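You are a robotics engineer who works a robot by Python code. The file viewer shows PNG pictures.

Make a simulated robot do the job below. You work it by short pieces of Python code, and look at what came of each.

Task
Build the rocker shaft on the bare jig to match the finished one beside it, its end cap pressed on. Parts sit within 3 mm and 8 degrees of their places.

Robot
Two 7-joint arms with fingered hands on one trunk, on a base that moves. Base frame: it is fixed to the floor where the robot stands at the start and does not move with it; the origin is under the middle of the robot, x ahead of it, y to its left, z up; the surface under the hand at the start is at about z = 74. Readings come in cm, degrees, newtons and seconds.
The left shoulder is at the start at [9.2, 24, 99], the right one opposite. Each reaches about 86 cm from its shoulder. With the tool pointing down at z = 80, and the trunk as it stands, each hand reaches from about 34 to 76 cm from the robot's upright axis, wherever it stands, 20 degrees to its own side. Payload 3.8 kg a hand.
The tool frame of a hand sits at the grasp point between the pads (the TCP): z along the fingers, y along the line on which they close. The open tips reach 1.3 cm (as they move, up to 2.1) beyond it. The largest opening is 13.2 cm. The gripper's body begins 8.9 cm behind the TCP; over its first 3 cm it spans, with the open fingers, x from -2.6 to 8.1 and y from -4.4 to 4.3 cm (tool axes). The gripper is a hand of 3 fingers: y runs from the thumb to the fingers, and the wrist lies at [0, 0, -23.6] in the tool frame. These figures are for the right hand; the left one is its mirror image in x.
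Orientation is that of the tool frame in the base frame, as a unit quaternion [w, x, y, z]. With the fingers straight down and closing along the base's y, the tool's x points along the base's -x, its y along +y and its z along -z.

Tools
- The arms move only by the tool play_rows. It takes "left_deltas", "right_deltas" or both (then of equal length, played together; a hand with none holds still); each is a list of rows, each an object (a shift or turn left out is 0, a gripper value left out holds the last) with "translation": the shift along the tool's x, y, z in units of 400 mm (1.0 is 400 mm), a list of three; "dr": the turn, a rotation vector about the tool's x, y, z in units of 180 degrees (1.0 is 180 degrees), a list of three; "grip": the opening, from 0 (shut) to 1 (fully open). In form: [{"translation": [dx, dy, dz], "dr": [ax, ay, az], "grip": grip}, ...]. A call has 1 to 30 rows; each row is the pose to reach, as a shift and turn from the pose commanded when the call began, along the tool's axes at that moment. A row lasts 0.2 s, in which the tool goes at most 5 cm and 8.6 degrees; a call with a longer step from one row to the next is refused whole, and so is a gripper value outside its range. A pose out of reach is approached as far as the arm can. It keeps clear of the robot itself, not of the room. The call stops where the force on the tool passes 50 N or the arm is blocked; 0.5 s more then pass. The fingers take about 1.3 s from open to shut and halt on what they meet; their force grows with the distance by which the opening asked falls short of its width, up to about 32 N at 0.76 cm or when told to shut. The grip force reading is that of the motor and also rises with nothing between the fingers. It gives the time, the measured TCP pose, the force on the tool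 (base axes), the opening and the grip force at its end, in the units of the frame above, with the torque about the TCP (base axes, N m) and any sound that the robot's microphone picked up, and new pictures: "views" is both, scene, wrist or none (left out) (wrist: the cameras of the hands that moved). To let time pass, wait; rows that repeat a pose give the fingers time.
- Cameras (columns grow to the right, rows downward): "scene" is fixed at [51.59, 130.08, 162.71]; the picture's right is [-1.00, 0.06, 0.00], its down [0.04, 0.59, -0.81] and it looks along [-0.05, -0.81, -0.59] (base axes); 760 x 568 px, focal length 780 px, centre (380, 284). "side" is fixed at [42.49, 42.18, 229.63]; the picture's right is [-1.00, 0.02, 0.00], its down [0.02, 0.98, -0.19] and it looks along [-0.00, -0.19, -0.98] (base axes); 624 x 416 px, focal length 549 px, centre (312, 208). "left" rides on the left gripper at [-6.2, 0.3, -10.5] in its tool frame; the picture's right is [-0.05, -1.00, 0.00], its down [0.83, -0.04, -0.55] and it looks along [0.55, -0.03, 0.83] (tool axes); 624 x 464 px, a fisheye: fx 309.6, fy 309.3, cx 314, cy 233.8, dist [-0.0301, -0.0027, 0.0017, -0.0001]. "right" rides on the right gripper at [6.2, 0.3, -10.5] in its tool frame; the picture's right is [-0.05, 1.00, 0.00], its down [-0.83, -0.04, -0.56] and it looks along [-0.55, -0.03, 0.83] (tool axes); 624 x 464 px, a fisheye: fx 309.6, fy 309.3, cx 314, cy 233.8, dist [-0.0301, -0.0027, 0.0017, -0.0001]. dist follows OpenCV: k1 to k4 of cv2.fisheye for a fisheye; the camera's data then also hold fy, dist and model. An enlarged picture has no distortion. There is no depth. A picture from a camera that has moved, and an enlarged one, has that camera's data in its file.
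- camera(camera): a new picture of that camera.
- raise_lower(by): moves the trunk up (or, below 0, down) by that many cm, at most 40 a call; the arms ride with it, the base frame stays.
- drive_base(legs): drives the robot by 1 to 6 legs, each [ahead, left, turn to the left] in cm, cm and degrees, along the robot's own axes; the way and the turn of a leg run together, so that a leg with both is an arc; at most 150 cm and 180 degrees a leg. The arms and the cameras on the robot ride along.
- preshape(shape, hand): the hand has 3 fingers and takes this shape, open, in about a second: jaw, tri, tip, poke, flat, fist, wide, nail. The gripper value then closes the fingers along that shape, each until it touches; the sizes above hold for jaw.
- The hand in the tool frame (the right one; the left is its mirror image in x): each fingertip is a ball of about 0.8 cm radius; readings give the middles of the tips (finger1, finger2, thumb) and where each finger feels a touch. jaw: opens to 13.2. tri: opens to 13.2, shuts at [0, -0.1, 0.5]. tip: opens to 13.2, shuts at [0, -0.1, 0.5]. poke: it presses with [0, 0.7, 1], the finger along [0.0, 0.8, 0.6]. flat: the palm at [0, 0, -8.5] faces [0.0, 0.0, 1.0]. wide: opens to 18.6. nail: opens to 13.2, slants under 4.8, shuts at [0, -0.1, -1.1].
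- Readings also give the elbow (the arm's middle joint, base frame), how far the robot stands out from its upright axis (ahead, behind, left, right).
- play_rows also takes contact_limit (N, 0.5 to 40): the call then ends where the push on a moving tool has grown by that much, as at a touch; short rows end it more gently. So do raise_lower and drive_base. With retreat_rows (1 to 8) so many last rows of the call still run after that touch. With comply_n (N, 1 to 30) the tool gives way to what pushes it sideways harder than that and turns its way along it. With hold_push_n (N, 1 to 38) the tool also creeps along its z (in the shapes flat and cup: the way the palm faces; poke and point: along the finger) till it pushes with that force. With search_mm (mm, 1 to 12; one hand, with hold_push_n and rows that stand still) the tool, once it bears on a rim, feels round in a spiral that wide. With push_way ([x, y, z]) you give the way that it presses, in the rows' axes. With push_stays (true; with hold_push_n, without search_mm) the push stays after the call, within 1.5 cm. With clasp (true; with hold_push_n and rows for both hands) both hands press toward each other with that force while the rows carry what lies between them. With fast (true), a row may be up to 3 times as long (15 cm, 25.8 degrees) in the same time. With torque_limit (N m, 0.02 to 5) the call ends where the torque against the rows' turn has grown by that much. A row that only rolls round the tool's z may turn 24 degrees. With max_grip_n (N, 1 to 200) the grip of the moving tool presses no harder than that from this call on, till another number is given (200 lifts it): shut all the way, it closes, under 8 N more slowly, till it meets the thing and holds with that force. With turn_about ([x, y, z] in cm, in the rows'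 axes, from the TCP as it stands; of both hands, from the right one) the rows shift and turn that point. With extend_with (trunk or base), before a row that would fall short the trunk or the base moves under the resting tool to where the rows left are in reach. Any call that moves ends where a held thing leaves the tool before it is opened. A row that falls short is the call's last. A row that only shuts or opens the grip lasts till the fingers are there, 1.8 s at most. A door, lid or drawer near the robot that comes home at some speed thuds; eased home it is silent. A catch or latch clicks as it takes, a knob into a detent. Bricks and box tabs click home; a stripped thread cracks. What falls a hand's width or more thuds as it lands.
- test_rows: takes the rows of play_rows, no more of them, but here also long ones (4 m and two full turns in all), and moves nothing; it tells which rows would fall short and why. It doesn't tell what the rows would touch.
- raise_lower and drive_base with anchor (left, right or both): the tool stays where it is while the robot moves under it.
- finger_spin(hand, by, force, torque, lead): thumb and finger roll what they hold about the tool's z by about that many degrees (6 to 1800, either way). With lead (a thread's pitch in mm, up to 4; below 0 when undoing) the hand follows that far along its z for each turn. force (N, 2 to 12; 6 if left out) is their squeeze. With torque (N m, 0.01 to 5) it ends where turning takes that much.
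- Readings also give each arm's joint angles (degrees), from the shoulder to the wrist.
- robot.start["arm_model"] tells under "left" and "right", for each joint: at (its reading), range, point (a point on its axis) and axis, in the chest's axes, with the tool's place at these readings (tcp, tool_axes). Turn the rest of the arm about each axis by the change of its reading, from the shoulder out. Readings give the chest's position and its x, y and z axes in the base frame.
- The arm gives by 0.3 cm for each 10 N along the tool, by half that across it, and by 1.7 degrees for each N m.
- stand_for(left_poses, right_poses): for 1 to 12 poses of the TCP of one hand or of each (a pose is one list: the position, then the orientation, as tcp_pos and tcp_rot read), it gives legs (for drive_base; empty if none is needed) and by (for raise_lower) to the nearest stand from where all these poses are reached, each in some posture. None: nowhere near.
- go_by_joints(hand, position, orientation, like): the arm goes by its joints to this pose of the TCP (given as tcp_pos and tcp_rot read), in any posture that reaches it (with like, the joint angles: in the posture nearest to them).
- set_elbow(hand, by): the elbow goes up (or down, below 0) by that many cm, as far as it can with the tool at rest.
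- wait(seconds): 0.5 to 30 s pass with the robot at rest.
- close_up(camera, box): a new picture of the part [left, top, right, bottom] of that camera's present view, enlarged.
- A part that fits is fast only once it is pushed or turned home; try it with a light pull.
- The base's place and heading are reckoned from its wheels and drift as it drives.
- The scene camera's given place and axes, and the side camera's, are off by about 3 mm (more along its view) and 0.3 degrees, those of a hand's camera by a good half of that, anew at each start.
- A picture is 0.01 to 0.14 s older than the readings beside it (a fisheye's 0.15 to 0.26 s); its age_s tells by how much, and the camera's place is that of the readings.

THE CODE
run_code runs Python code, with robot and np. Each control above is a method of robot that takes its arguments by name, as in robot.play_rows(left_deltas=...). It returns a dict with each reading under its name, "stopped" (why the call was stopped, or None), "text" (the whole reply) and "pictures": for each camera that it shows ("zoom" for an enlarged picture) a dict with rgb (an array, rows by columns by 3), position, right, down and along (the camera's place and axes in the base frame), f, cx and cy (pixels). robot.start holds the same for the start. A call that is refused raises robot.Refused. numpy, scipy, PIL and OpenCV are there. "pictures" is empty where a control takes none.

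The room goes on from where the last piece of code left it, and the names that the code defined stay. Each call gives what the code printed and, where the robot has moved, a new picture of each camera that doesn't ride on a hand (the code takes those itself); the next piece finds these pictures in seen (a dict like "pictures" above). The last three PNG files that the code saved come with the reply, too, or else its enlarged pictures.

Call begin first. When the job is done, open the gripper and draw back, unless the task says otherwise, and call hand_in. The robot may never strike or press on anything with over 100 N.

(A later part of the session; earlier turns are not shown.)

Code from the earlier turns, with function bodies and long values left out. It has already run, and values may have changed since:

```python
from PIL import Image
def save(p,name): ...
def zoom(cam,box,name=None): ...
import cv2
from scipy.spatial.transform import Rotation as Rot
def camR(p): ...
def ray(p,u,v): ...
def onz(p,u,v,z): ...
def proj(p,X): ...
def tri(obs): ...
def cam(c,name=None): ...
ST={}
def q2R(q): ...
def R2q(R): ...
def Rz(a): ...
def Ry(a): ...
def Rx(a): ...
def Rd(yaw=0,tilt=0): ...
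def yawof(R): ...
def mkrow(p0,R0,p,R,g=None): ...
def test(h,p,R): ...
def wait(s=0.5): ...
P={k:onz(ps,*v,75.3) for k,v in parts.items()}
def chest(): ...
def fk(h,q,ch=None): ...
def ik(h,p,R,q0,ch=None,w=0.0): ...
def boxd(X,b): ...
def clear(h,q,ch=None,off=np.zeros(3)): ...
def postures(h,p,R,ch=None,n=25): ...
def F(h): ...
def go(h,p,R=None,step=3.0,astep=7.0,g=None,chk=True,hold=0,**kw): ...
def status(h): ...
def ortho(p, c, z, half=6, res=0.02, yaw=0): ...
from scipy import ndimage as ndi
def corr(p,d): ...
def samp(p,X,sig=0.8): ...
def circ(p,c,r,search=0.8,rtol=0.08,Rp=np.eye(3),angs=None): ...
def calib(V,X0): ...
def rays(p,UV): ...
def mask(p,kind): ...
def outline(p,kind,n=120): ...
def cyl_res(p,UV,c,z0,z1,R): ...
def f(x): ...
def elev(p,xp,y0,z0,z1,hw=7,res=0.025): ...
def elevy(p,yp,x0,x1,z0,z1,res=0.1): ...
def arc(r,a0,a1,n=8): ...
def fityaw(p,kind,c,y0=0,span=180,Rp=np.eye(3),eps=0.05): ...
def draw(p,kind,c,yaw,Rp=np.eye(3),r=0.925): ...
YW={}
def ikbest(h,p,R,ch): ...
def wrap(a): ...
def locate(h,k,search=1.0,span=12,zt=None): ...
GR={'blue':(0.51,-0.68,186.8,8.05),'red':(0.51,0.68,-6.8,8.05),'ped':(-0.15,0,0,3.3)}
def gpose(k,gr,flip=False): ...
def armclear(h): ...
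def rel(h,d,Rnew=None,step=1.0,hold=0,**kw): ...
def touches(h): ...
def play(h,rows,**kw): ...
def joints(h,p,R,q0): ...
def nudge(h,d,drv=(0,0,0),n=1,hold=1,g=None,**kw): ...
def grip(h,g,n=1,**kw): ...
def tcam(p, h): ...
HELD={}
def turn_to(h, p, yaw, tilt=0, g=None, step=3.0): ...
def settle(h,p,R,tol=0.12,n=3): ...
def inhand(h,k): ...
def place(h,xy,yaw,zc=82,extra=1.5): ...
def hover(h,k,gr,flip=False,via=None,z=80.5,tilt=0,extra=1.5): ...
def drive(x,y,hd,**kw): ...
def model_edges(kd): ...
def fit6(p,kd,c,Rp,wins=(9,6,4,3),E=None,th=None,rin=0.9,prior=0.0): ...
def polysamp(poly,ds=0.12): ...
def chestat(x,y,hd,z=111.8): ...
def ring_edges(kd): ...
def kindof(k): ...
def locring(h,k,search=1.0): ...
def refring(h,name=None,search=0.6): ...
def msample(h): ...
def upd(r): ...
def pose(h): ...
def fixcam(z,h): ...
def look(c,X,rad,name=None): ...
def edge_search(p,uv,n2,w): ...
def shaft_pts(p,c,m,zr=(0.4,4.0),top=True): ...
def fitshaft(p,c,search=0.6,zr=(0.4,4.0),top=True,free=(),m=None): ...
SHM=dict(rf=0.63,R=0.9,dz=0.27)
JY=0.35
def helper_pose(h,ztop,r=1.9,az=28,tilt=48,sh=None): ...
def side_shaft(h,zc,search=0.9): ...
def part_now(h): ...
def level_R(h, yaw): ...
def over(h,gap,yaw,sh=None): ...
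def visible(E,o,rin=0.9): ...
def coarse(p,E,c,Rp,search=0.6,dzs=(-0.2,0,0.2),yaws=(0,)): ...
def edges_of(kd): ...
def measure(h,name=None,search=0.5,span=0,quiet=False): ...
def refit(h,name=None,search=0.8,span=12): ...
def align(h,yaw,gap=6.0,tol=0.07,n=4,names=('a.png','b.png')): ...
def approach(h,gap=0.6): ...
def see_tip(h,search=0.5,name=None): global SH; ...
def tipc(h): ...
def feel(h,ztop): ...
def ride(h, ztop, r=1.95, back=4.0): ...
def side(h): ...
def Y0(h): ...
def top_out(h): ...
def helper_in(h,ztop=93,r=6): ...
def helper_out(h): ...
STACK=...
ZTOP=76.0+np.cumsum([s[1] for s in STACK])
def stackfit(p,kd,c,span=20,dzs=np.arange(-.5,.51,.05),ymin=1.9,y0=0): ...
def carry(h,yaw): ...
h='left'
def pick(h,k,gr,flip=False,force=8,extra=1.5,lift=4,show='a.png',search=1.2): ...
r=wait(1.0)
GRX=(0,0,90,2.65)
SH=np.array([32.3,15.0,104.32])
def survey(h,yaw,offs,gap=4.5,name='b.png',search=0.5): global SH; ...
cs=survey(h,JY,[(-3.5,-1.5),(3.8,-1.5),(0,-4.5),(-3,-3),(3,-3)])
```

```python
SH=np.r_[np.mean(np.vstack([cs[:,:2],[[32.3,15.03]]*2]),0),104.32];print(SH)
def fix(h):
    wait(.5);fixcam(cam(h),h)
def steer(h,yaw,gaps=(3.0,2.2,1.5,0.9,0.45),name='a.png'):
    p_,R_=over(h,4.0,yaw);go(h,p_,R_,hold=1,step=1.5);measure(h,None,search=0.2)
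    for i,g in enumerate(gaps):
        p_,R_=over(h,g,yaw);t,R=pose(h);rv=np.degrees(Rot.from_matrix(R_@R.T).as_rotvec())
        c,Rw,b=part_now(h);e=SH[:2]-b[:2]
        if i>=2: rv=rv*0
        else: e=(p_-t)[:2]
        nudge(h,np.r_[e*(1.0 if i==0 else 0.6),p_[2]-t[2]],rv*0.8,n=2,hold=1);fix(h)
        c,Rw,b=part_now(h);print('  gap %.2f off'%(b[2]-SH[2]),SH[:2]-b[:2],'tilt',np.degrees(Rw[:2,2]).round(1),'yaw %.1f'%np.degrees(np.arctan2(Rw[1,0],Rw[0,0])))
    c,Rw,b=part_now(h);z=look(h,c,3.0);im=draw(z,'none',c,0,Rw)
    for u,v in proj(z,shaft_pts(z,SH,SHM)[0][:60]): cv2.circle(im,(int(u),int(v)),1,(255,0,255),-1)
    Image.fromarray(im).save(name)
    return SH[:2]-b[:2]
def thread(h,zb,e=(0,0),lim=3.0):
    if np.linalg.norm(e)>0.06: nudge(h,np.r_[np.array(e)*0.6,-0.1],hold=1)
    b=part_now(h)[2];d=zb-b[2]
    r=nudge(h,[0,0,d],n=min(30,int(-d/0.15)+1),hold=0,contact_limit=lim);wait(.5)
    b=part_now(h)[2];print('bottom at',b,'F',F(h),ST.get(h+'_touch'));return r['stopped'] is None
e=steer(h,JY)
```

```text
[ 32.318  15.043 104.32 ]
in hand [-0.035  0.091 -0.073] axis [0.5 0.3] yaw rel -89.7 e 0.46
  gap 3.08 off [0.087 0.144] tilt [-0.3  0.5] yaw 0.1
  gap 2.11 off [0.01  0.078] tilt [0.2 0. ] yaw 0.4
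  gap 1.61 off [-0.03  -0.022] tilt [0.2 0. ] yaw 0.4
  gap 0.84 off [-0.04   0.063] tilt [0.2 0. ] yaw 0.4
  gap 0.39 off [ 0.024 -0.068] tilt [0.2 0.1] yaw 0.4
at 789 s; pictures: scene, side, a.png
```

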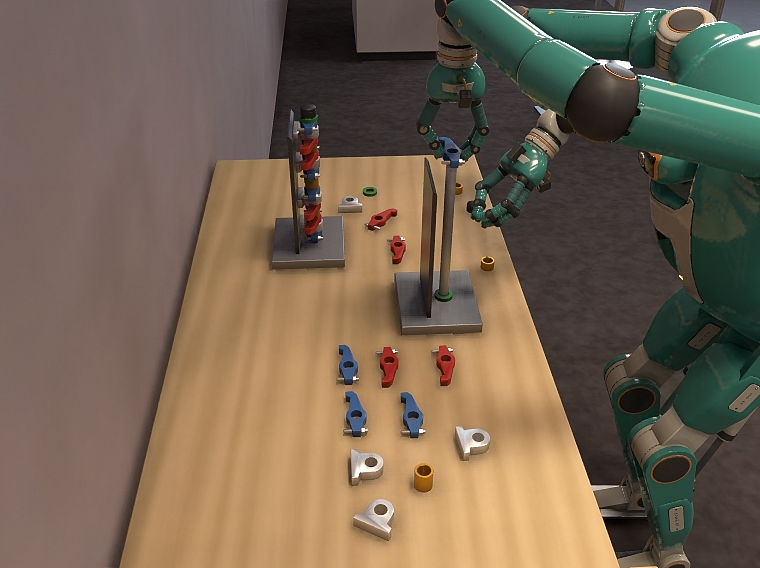

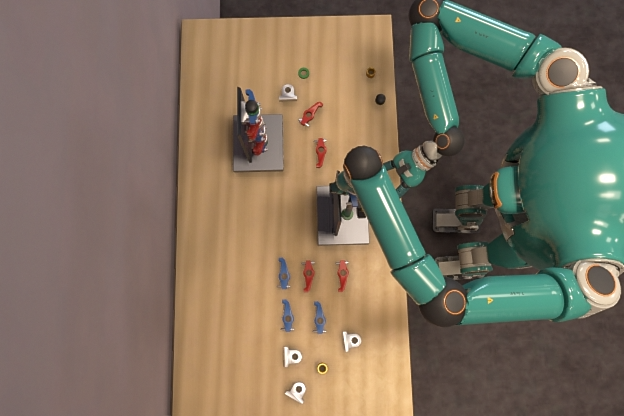

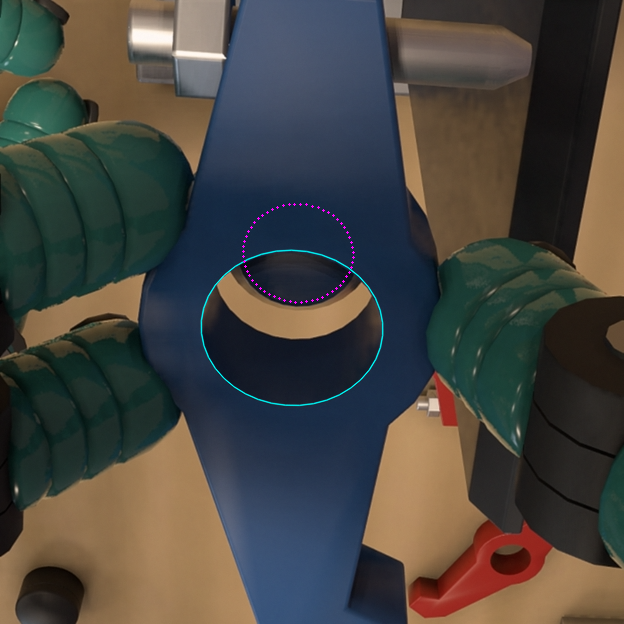

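```python
ok=thread(h,102.3,e);print(ok)
assert ok
def support(g,ztop):
    p_,R_=helper_pose(g,ztop,r=2.8);go(g,p_,R_,step=1.0,hold=1,contact_limit=5);feel(g,ztop)
support('right',97.8)
look('scene',[30,15,103],11,'a.png');status('left')
```

```text
STOPPED stopped in row 16 (left hand): the force on the tool changed by as much as was asked; the  [ 32.36  15.1  103.97] [-0.1  1.6 -1.2]
bottom at [ 32.274  15.133 102.664] F [ 0.09  0.98 -0.87] [[-0.7, 1.36, 0.56], [0.93, 1.36, 0.55], [0.15, -1.65, 0.38]]
False
Traceback (most recent call last):
  File "code79", line 3, in <module>
    assert ok
           ^^
AssertionError
at 793 s; pictures: scene, side
```

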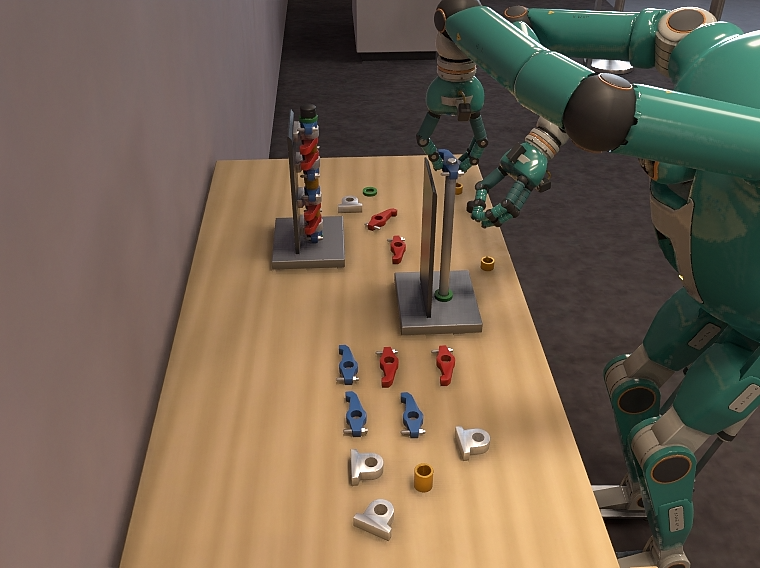

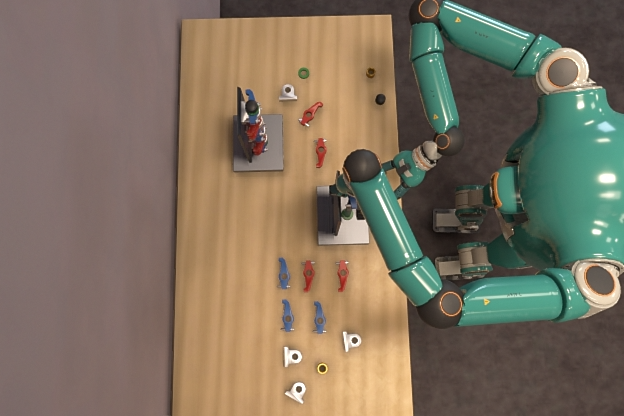

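```python
def thread(h,zb,e=(0,0),lim=3.0,tries=5):
    if np.linalg.norm(e)>0.06: nudge(h,np.r_[np.array(e)*0.6,-0.1],hold=1)
    for i in range(tries):
        b=part_now(h)[2];d=zb-b[2]
        if d>-0.12: return True
        f=F(h) if i or ST.get(h+'_mean force') else np.zeros(3)
        lat=np.clip(f[:2]*0.05,-.1,.1)*(np.linalg.norm(f[:2])>0.7)
        if np.any(lat): nudge(h,np.r_[lat,0.02],hold=1)
        r=nudge(h,[0,0,d],n=min(30,int(-d/0.15)+1),hold=0,contact_limit=lim);wait(.7)
        b=part_now(h)[2];print('bottom at',b,'F',F(h))
        if r['stopped'] is None: return True
        if b[2]>SH[2]-0.15: return False
    return False
ok=thread(h,102.3);print(ok)
def support(g,ztop):
    p_,R_=helper_pose(g,ztop,r=2.8);go(g,p_,R_,step=1.0,hold=1,contact_limit=5);feel(g,ztop)
support('right',97.8)
look('scene',[30,15,103],11,'a.png');status('left');look('left',part_now('left')[0],6,'b.png')
```

```text
bottom at [ 32.366  15.115 102.273] F [ 0.01  0.15 -0.26]
True
STOPPED stopped in row 12 (right hand): the force on the tool changed by as much as was asked; the [29.99 13.17 96.44] [-1.2 -0.4  0.2]
touch at r 1.7152799352722714 [30.675 14.551 96.96 ] [None, [-1.62, 0.73, 1.4], None]
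now r 1.876093721180966 [0.19 0.18 0.14]
left [ 32.46  15.08 103.61] yaw 90.16 z [-0.008 -0.008 -1.   ] F [ 0.39  0.06 -0.18] w 2.28 gf 8.4 q [116.8, 35.9, -73.2, 76.0, 102.4, -96.4, -113.2]
at 802 s; pictures: scene, side, a.png, b.png
```

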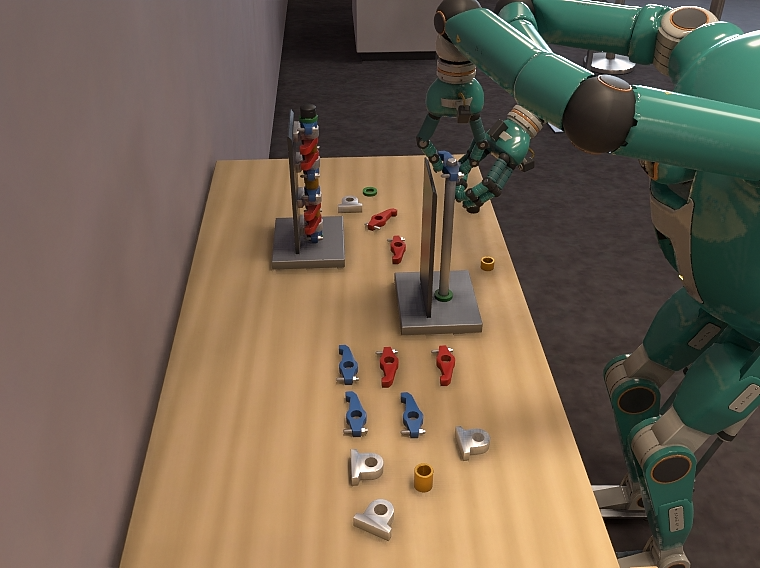

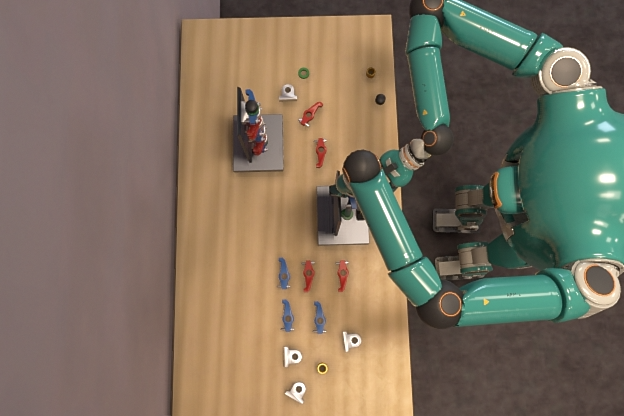

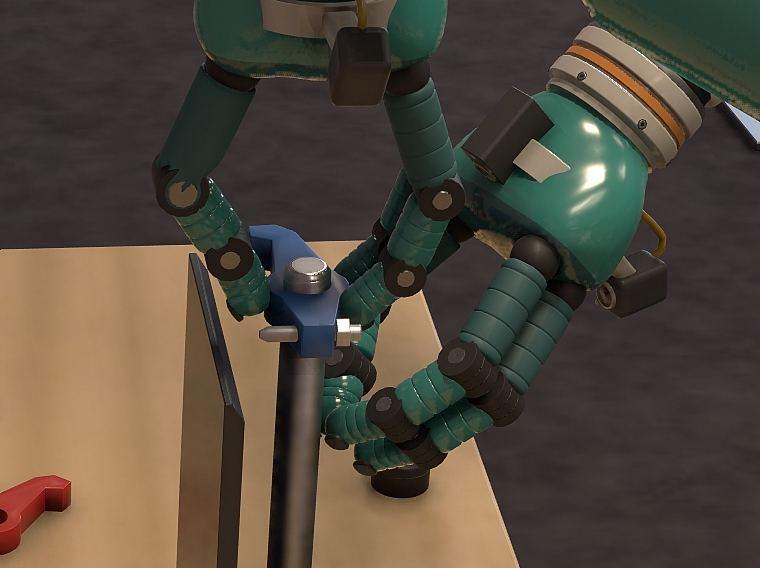

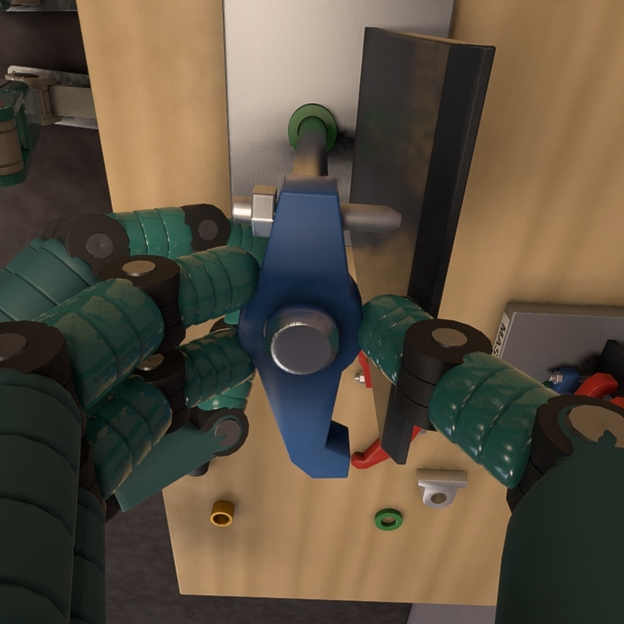

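```python
def release(h,extra=1.3,up=4):
    grip(h,(ST[h+'_grip_width']+extra)/13.2,3);HELD.pop(h);nudge(h,[0,0,up],n=4);wait(.5)
def check(h,kd,ztop,name='a.png',dz=0.6,span=20):
    wait(.5);c=np.r_[SH[:2],ztop];z=look(h,c,6.5)
    s,y,d,U=stackfit(z,kd,c,span=span,dzs=np.arange(-dz,dz+.01,.05));im=z['rgb'].copy()
    for u,v in U: cv2.circle(im,(int(u*4-2),int(v*4-2)),4,(255,255,0),-1,cv2.LINE_AA,2)
    if name: Image.fromarray(im).save(name)
    print(kd,'yaw',y,'top %.2f s %.2f'%(ztop+d,s));return y,ztop+d,im
release(h);print(ST.get('right_touch'))
check('left','blue',99.1);look('scene',[32,15,98],7,'b.png')
```

```text
[None, [-1.78, 0.77, 0.54], None]
blue yaw 5.0 top 98.95 s 1.38
at 806 s; pictures: scene, side, a.png, b.png
```

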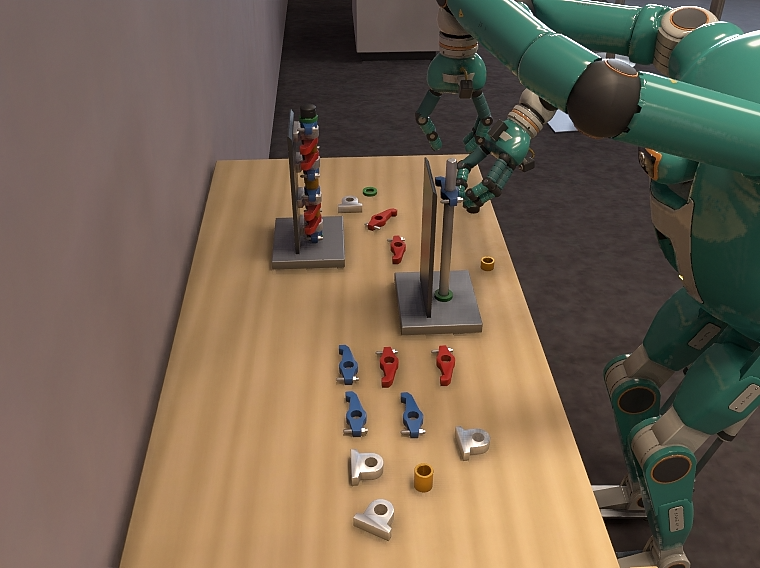

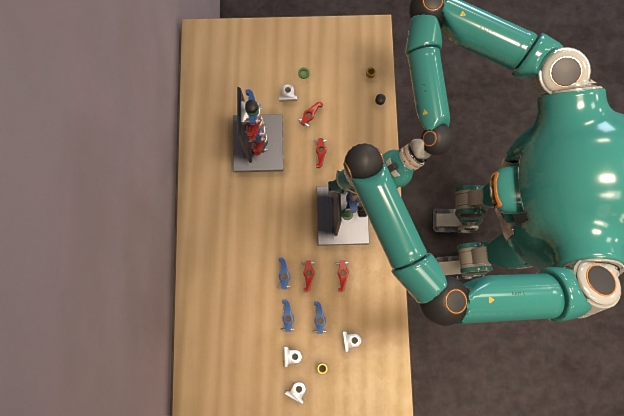

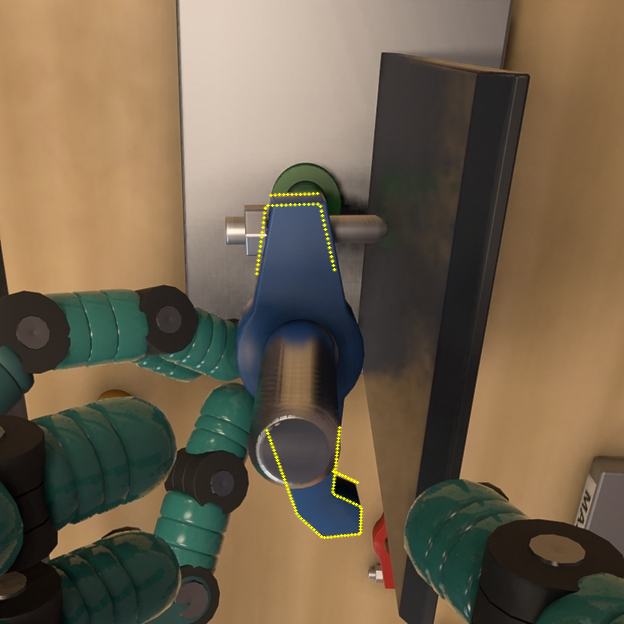

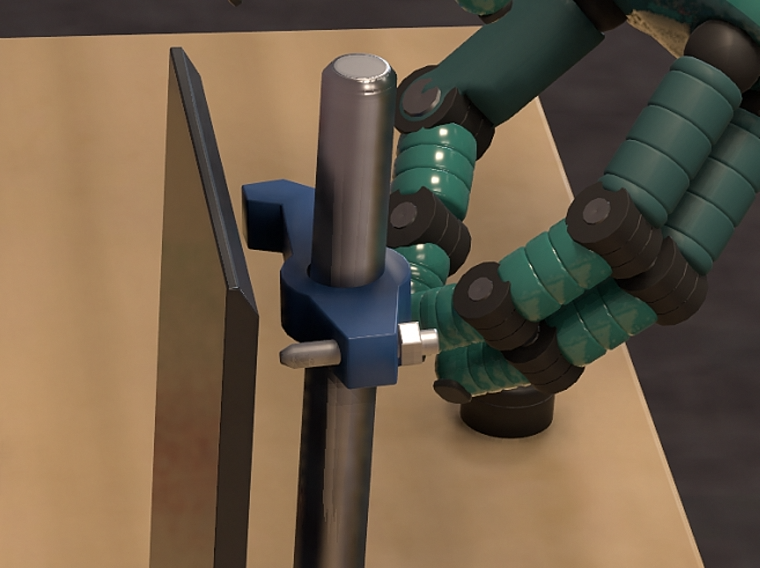

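```python
ride('right',80.2,r=1.85)
check('right','blue',78.2,'a.png');check('left','blue',78.2,'c.png');look('scene',[32,15,78],7,'b.png')
```

```text
tip [30.554 14.559 91.474] r 1.83 [None, [-1.97, 0.85, 0.51], None]
  tip [30.433 14.499 85.966] r 1.96 [None, [-1.95, 0.8, 0.65], None]
  tip [30.31  14.541 80.546] r 2.07 [None, [-1.91, 0.89, 0.67], None]
  tip [30.595 14.41  79.477] r 1.84 [None, [-1.89, 0.95, 0.32], None]
blue yaw -16.5 top 78.05 s 0.96
blue yaw 7.0 top 77.60 s 1.16
at 821 s; pictures: scene, side, a.png, c.png, b.png
```

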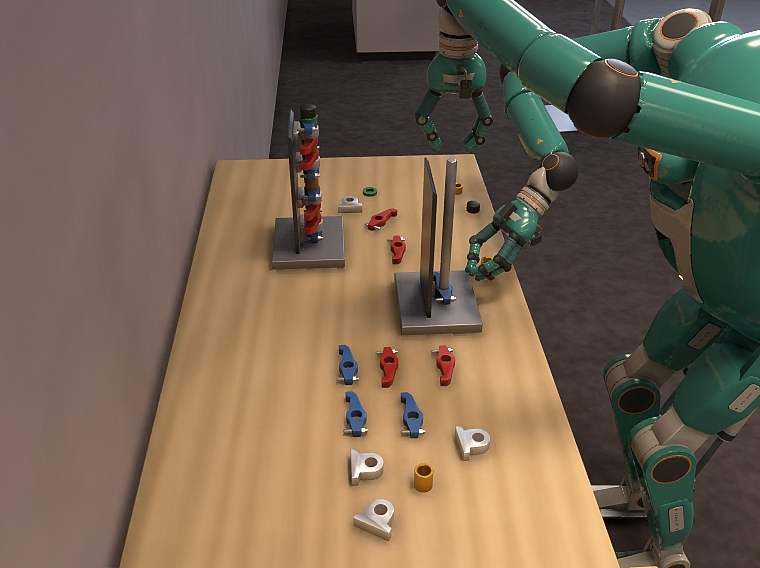

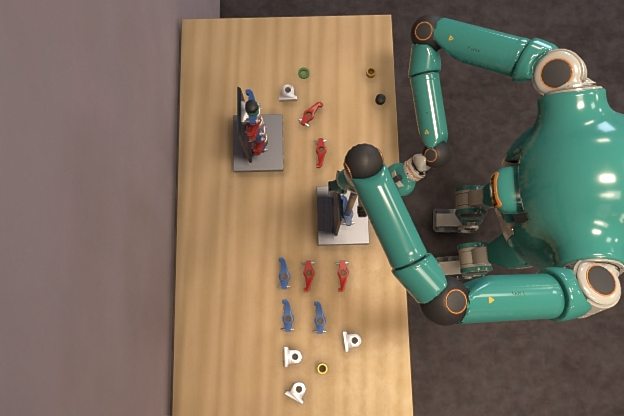

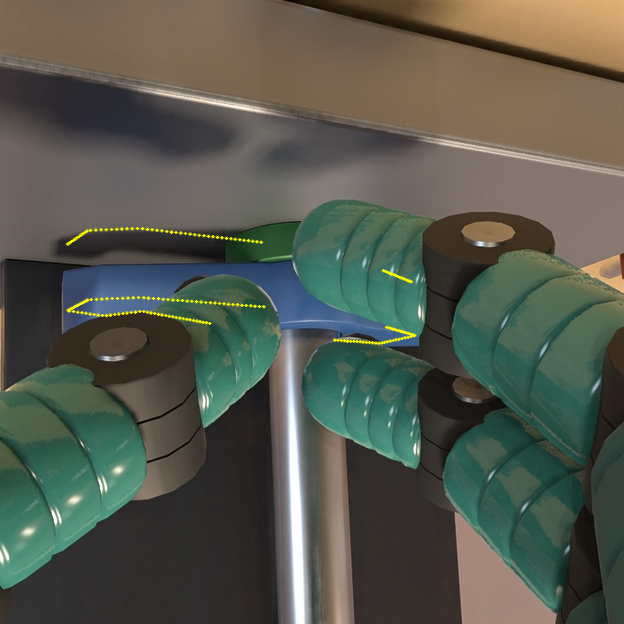

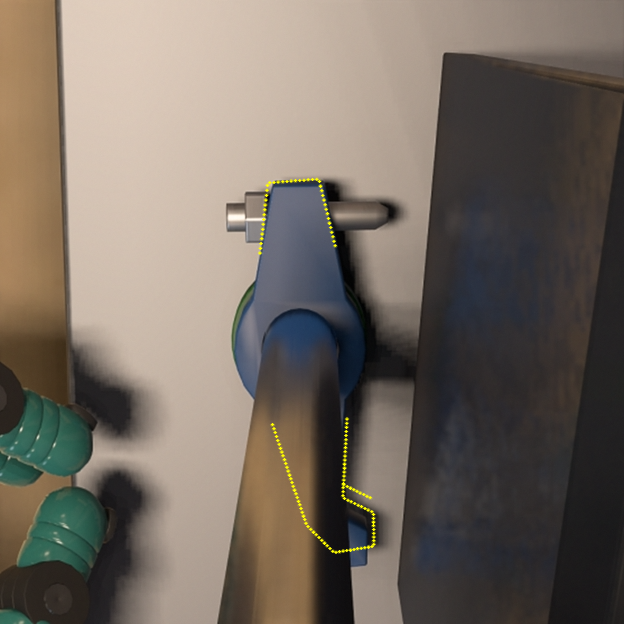

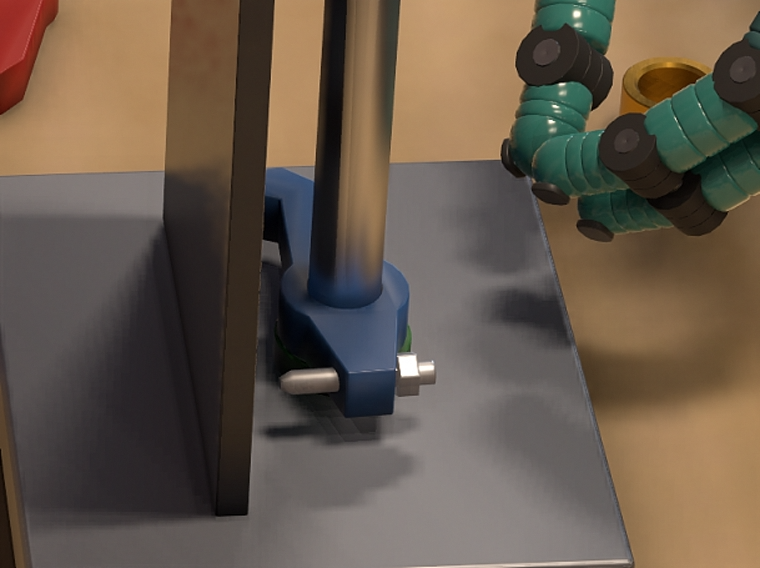

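```python
def stackfit(p,kd,c,span=16,y0=0,dxy=0.24,dz=0.2,covered=False):
    E=model_edges(kd)[:2]
    G=np.sqrt(ndi.gaussian_filter(p['rgb'].astype(np.float32),(1.,1.,0))+4);H,W=G.shape[:2]
    def at(q): return G[np.clip(q[...,1].astype(int),0,H-1),np.clip(q[...,0].astype(int),0,W-1)]
    def scan(ys,D,w):
        best=(-1,)
        for y in ys:
            R2=Rz(y);o=R2.T@(np.array(p['position'])-c);X,N=visible(E,o)
            v=(o-X)[:,:2];tt=np.clip(-(X[:,:2]*v).sum(1)/(v*v).sum(1),0,1);m=np.linalg.norm(X[:,:2]+v*tt[:,None],axis=1)>(1.85 if covered else 0.95)
            X=X[m];N=N[m];T=np.cross([0,0,1],N)
            uv=proj(p,c+X@R2.T);tg=proj(p,c+(X+T*.01)@R2.T)-uv;tg/=np.linalg.norm(tg,axis=1)[:,None];n2=np.c_[tg[:,1],-tg[:,0]]
            U=proj(p,(c+D[:,None]+(X@R2.T)[None]).reshape(-1,3)).reshape(len(D),-1,2)
            s=np.sqrt(np.linalg.norm(at(U+w*n2)-at(U-w*n2),axis=-1)).mean(1)
            if s.max()>best[0]: best=(s.max(),y,D[s.argmax()],U[s.argmax()])
        return best
    def grid(a,b,n,m): return np.stack(np.meshgrid(np.linspace(-a,a,n),np.linspace(-a,a,n),np.linspace(-b,b,m)),-1).reshape(-1,3)
    b=scan(np.arange(y0-span,y0+span+.1,1.0),grid(dxy,dz,7,int(dz/0.04)+1),2.5)
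    b=scan(np.arange(b[1]-1.5,b[1]+1.6,0.25),b[2]+grid(.06,.06,7,5),1.5)
    return b
def check(h,kd,ztop,name='a.png',dz=0.2,span=16,covered=False):
    wait(.5);c=np.r_[SH[:2],ztop];z=look(h,c,6.5 if kd!='ped' else 5)
    s,y,d,U=stackfit(z,kd,c,span=span,dz=dz,covered=covered);im=z['rgb'].copy()
    for u,v in U: cv2.circle(im,(int(u*4-2),int(v*4-2)),4,(255,255,0),-1,cv2.LINE_AA,2)
    if name: Image.fromarray(im).save(name)
    print(kd,'yaw',y,'shift',d,'s %.2f'%s);return y,ztop+d[2],im
def thumb(h):
    t,R=pose(h);return t+R@np.array(ST[h+'_fingertips'][2])
def push_pose(h,x,y,z,tilt=25):
    R=Rd(0,tilt) if h=='right' else Rd(180,-tilt)
    return np.array([SH[0]+x,SH[1]+y,z])-R@np.array([0,-5.67,0.38]),R
nudge('left',[0,0,2]);turn_to('left',[30,40,109],150)
h='right'
go(h,[25,SH[1]-1,86],Rd(10,35));grip(h,0.73,2)
p_,R_=push_pose(h,-6.5,2.8,84);go(h,p_,R_,hold=1);status(h);print(thumb(h),armclear(h))
check(h,'blue',78.2);cam(h,'b.png');
```

```text
right [25.66 23.53 84.34] yaw 0.11 z [ 0.422  0.    -0.907] F [-0.9  0.4  0.5] w 9.31 gf 0.1 q [89.3, 17.6, -72.6, 100.1, 47.6, -96.7, 6.9]
[25.834 17.88  83.922] {'bare': 9.7, 'master': 29.9, 'table': 14.7, 'wall': 56.1, 'shaft': 8.5}
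blue yaw 4.75 shift [0.16 0.   0.12] s 1.33
at 828 s; pictures: scene, side, a.png, b.png
```

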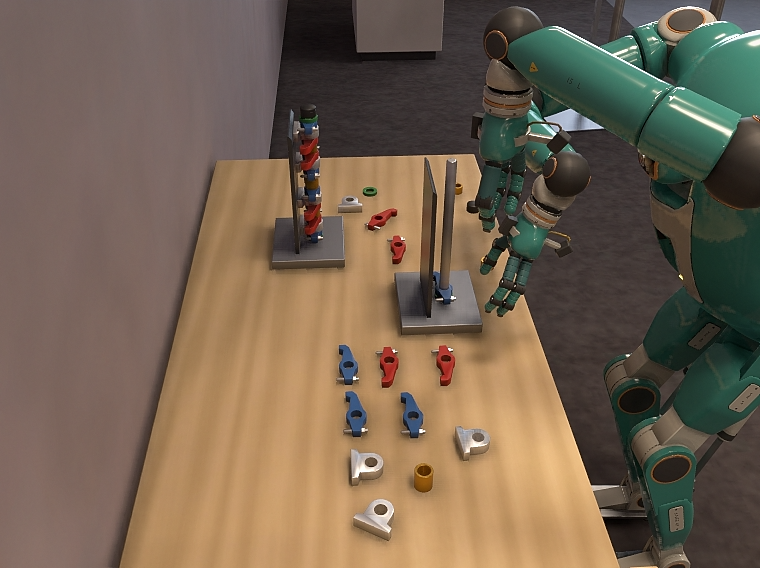

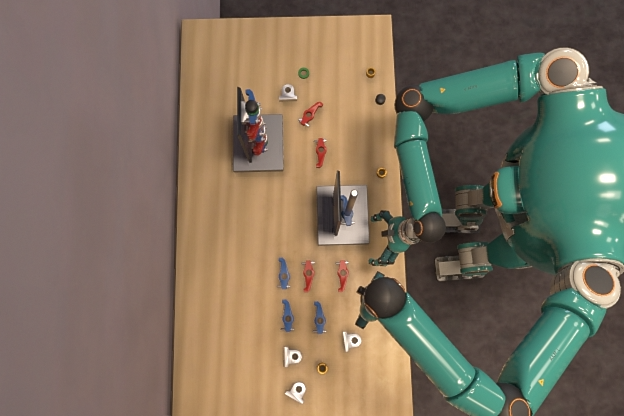

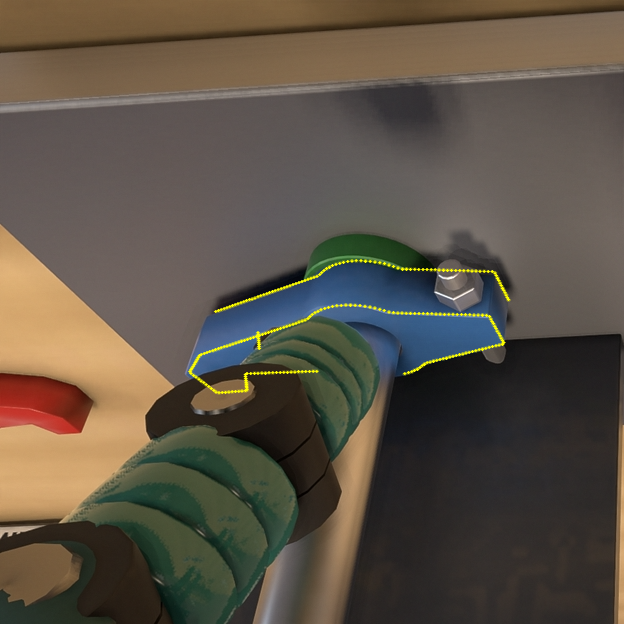

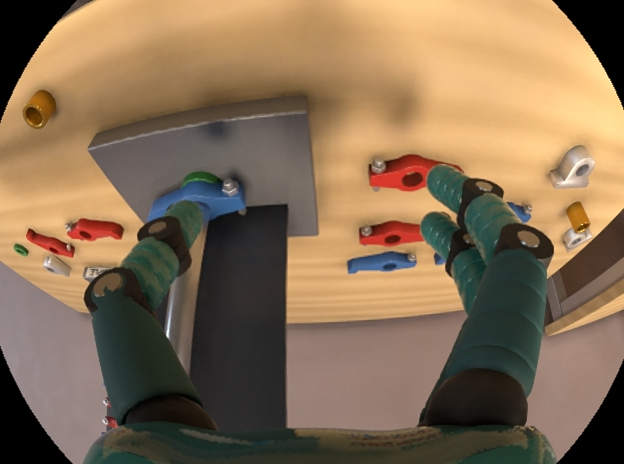

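```python
def view(h,kd,ztop,name='a.png',**kw):
    p_,R_=push_pose(h,-5.0,-2.8*side(h),ztop+9.5);go(h,p_,R_,hold=1,step=2);return check(h,kd,ztop,name,**kw)
def push(h,x,y,z,lim=2.5):
    p_,R_=push_pose(h,x-2.2,y,z+3);go(h,p_,R_,step=2)
    p_,R_=push_pose(h,x-1.2,y,z);go(h,p_,R_,hold=1,step=1);fix(h)
    T=np.array([SH[0]+x,SH[1]+y,z]);d=T-thumb(h)-[0.6,0,0];nudge(h,d,n=3,hold=1,contact_limit=lim);fix(h)
    d=T-thumb(h);d[1:]*=0.5;nudge(h,d,n=6,hold=1,contact_limit=lim);fix(h);got=thumb(h)-[SH[0],SH[1],0];print('thumb to',got,ST.get(h+'_touch'))
    nudge(h,[-2.0,0,0],n=4,hold=0);return got
push(h,-2.68,2.8,77.5);view(h,'blue',78.2)
```

```text
thumb to [-2.711  2.825 77.488] None
blue yaw 4.75 shift [ 0.04 -0.12  0.26] s 1.46
at 838 s; pictures: scene, side, a.png
```

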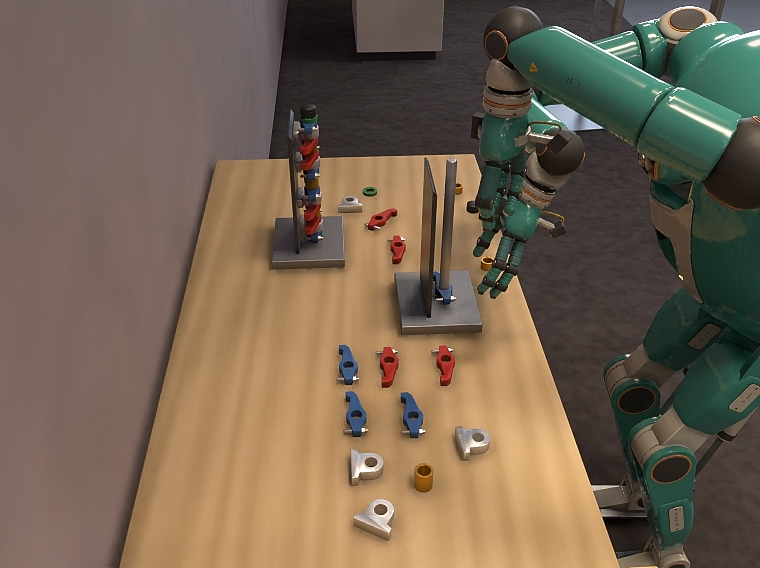

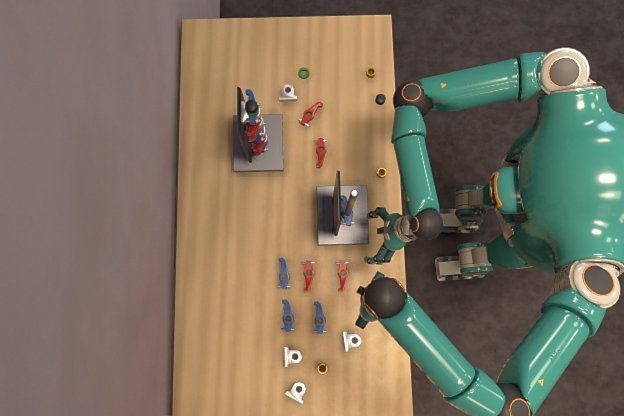

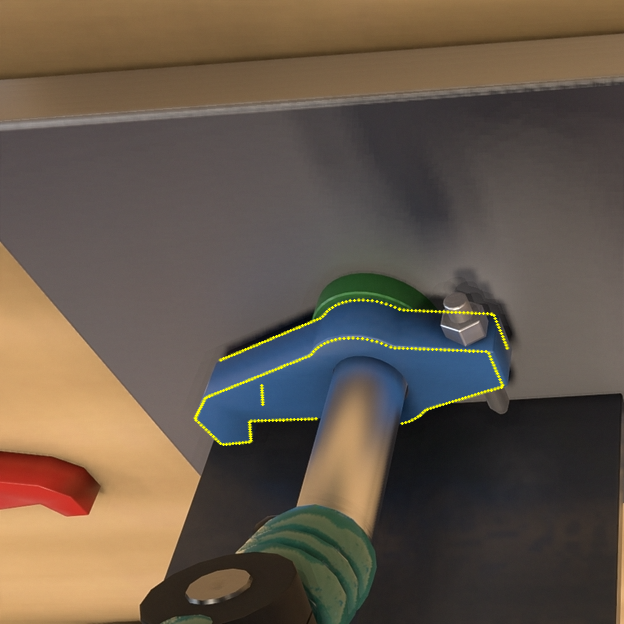

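```python
push(h,-2.12,2.8,77.6);y,_,_=view(h,'blue',78.3)
if y>2.5:
    push(h,-1.6,2.8,77.6);y,_,_=view(h,'blue',78.3,'b.png')
```

```text
thumb to [-2.085  2.795 77.673] None
blue yaw -8.5 shift [-0.04  0.14  0.26] s 1.53
at 847 s; pictures: scene, side, a.png
```

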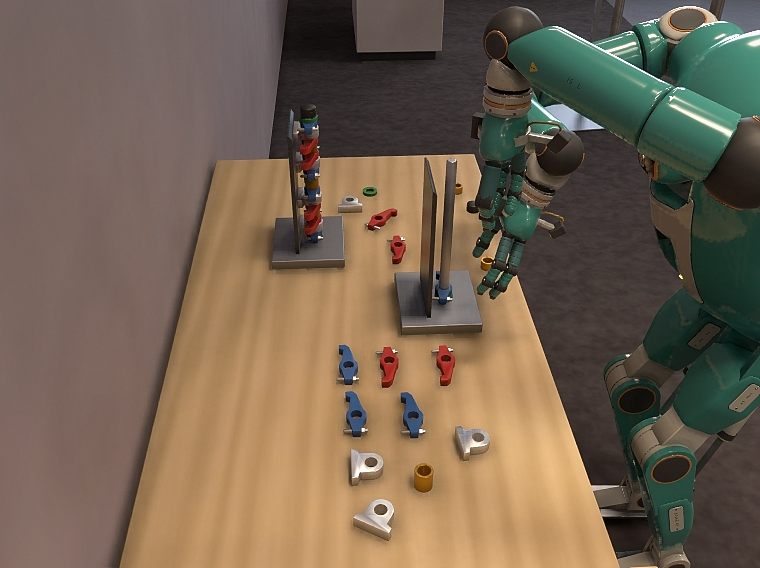

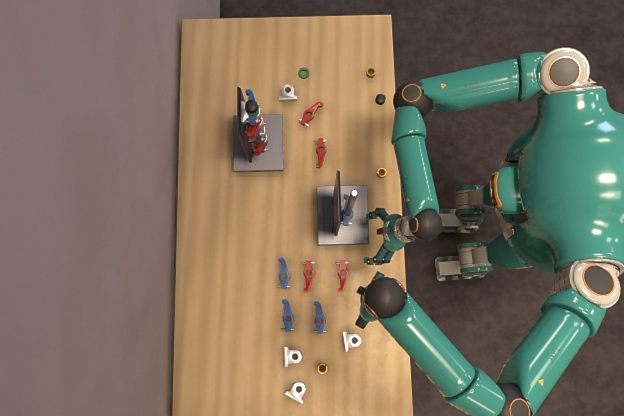

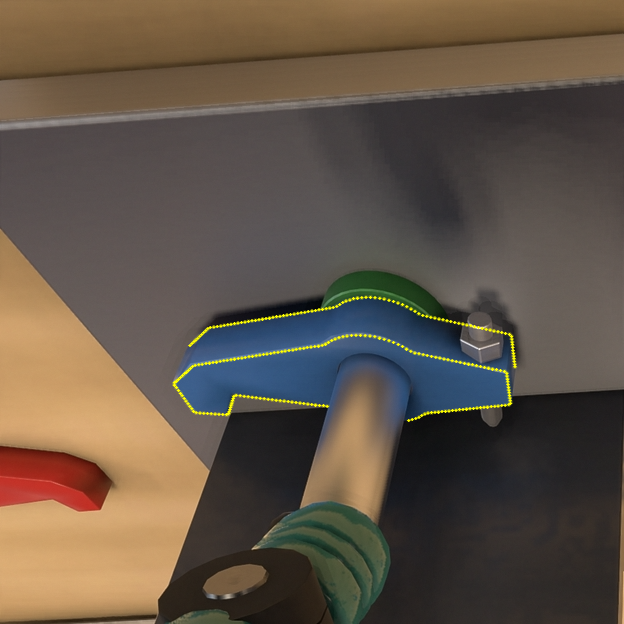

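```python
def push(h,x,y,z,lim=2.5,tilt=30):
    p_,R_=push_pose(h,min(x-2.2,-4.2),y,z+3,tilt);go(h,p_,R_,step=2)
    p_,R_=push_pose(h,x-1.5,y,z,tilt);go(h,p_,R_,hold=1,step=1,contact_limit=4);fix(h)
    T=np.array([SH[0]+x,SH[1]+y,z]);d=T-thumb(h)-[0.8,0,0];nudge(h,d,n=3,hold=1,contact_limit=lim);fix(h)
    d=T-thumb(h)-[0.25,0,0];d[1:]*=0.5;nudge(h,d,n=6,hold=1,contact_limit=lim);fix(h)
    d=T-thumb(h);nudge(h,[np.clip(d[0]*0.5+0.125,0,.4),0,0],n=4,hold=1,contact_limit=lim);fix(h)
    got=thumb(h)-[SH[0],SH[1],0];print('thumb to',got,ST.get(h+'_touch'))
    nudge(h,[-2.5,0,0],n=4,hold=0);return got
def square(h,kd,ztop,tol=2.2,tries=3,y=None,covered=False):
    sg=1 if kd=='blue' else -1   # side of the screw end
    if abs(ST[h+'_grip_width']-9.5)>0.6: grip(h,0.73,2)
    if y is None: y,_,_=view(h,kd,ztop,covered=covered)
    bias={1:0,-1:0}
    for i in range(tries):
        e=y-JY
        if abs(e)<=tol: break
        s=1 if e>0 else -1      # a push on the +y arm turns it clockwise
        if s==sg: x0,yy,sl=-2.52,2.8,0.049
        else: x0,yy,sl=-1.17,4.0,0.064
        got=push(h,x0+bias[s]-0.02,yy*s,max(ztop-0.7,77.8) if s!=sg else ztop-0.7)
        y2,_,_=view(h,kd,ztop,covered=covered)
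        if (y2-JY)*s>tol: bias[s]+=(y2-JY)*s*sl*0.7
        y=y2
    return y
ZTOP=ZTOP+0.1
square(h,'blue',ZTOP[1],y=-8.5)
```

```text
thumb to [-1.16  -4.068 77.871] [[1.58, 5.94, 1.33], None, None]
blue yaw -0.5 shift [0.   0.1  0.23] s 1.54
at 860 s; pictures: scene, side, a.png
```

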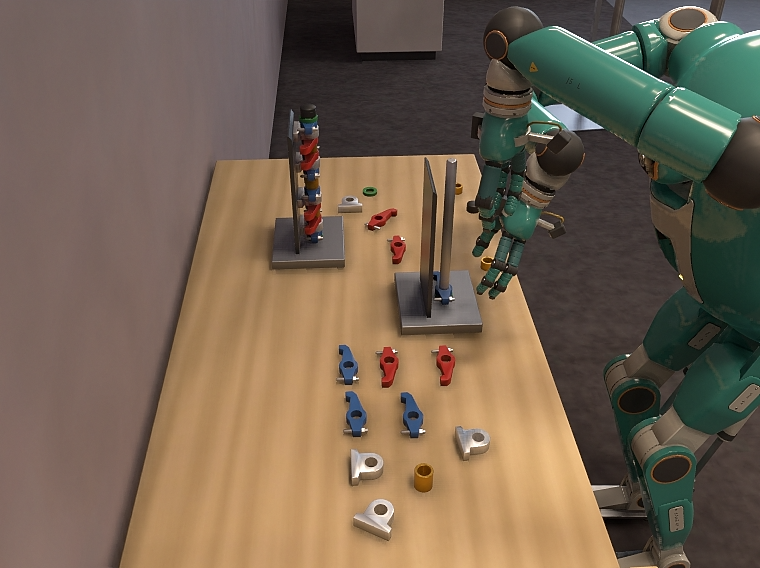

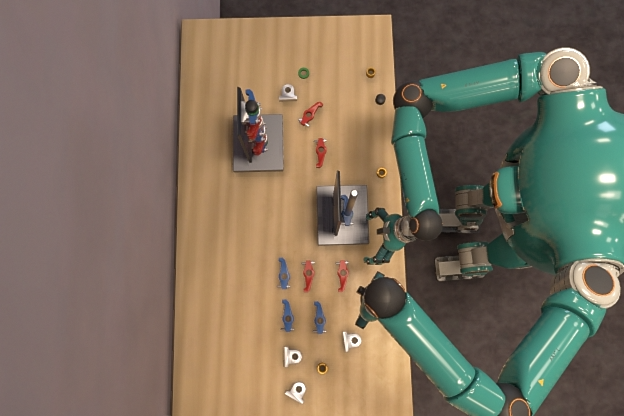

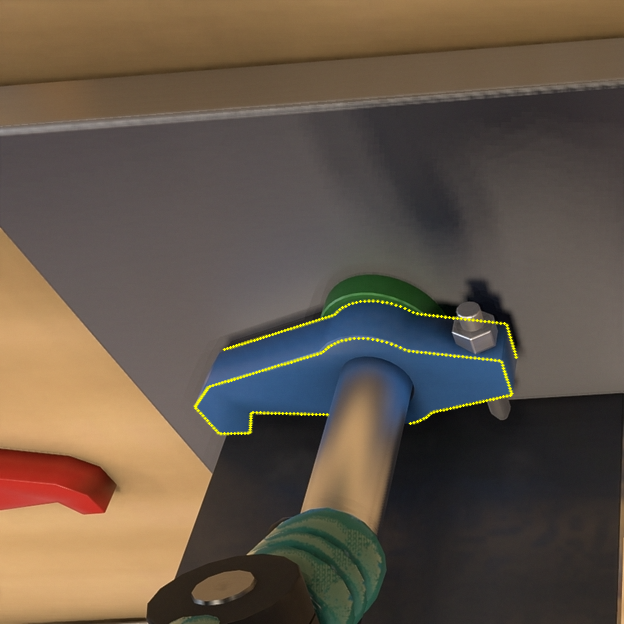

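```python
ZTOP=76.25+np.cumsum([s[1] for s in STACK])
def to_wait(g,ztop=93):
    grip(g,0.02,3,max_grip_n=8);p_,R_=helper_pose(g,ztop,r=6.5);go(g,p_,R_,hold=1)
def carry(h,yaw):
    t,R=pose(h);s=side(h)
    y=SH[1]+s*max(20,(t[1]-SH[1])*s*0.7)
    go(h,[t[0],t[1],84],R)
    Rl=level_R(h,yaw)
    turn_to(h,[min(max(t[0],30),36),y,96],yawof(Rl))
    go(h,[32,SH[1]+s*19,111.5],Rl)
    p_,R_=over(h,5.5,yaw);go(h,p_+[0,0,0.5],R_,hold=1)
    measure(h,'a.png',search=0.4,span=3)
nudge('right',[-1.5,-4,2],n=3);to_wait('right')
h='left';P['pedD']=np.array([31.3,49.7,75.85])
go(h,[30,44,92],Rd(180),g=4.8/13.2)
hover(h,'pedD',GR['ped'],flip=True);pick(h,'pedD',GR['ped'],flip=True,search=1.2,show='c.png');status(h)
carry(h,JY);sh0=SH.copy();see_tip(h,0.3,'b.png');SH=sh0
e=steer(h,JY)
```

```text
{'bare': 24.2, 'master': 50.3, 'table': 17.4, 'wall': 45.2, 'shaft': 29.0}
{'bare': 23.3, 'master': 50.0, 'table': 11.9, 'wall': 45.2, 'shaft': 28.5}
pedD at [31.21  49.914 75.85 ] r 0.934 e 0.0021 yaw 6.1 s 8.0
pedD at [31.143 49.984 75.85 ] r 0.937 e 0.0023 yaw 6.8 s 7.6
STOPPED stopped in row 13 (left hand): the force on the tool changed by as much as was asked; the  [30.85 49.85 75.58] [ 0.1 -0.3  1.4]
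pedD at [31.197 49.916 75.85 ] r 0.934 e 0.0024 yaw 6.2 s 7.7
grip offset [ 0.081 -0.036]
grip w 2.88 f 7.5 [[-0.66, 1.4, 0.51], [1.09, 1.89, 0.47], [0.26, -1.73, 0.44]]
in hand [ 0.362  0.091 -0.362] axis [ 1.1 -0.3] yaw rel -179.3 e 0.27
left [31.022 49.931 79.473] yaw -173.46 z [-0.     0.002 -1.   ] F [-0.11 -0.35 -0.86] w 2.85 gf 7.9 q [85.2, 75.0, -85.7, 92.3, 91.4, -66.5, -47.4]
in hand [ 0.392  0.106 -0.398] axis [1. 0.] yaw rel -179.0 e 0.30
tip [ 32.316  15.04  104.32 ] e 0.27
in hand [ 0.394  0.105 -0.399] axis [1.  0.1] yaw rel -179.0 e 0.26
  gap 3.00 off [-0.122  0.05 ] tilt [-0.1 -0.2] yaw 0.5
  gap 2.09 off [-0.144 -0.011] tilt [ 0.3 -0.2] yaw 0.2
  gap 1.51 off [-0.074  0.07 ] tilt [ 0.3 -0.1] yaw 0.1
  gap 1.03 off [-0.094 -0.005] tilt [ 0.3 -0.1] yaw 0.1
  gap 0.28 off [ 0.081 -0.12 ] tilt [ 0.3 -0.1] yaw 0.1
at 895 s; pictures: scene, side, c.png, b.png, a.png
```

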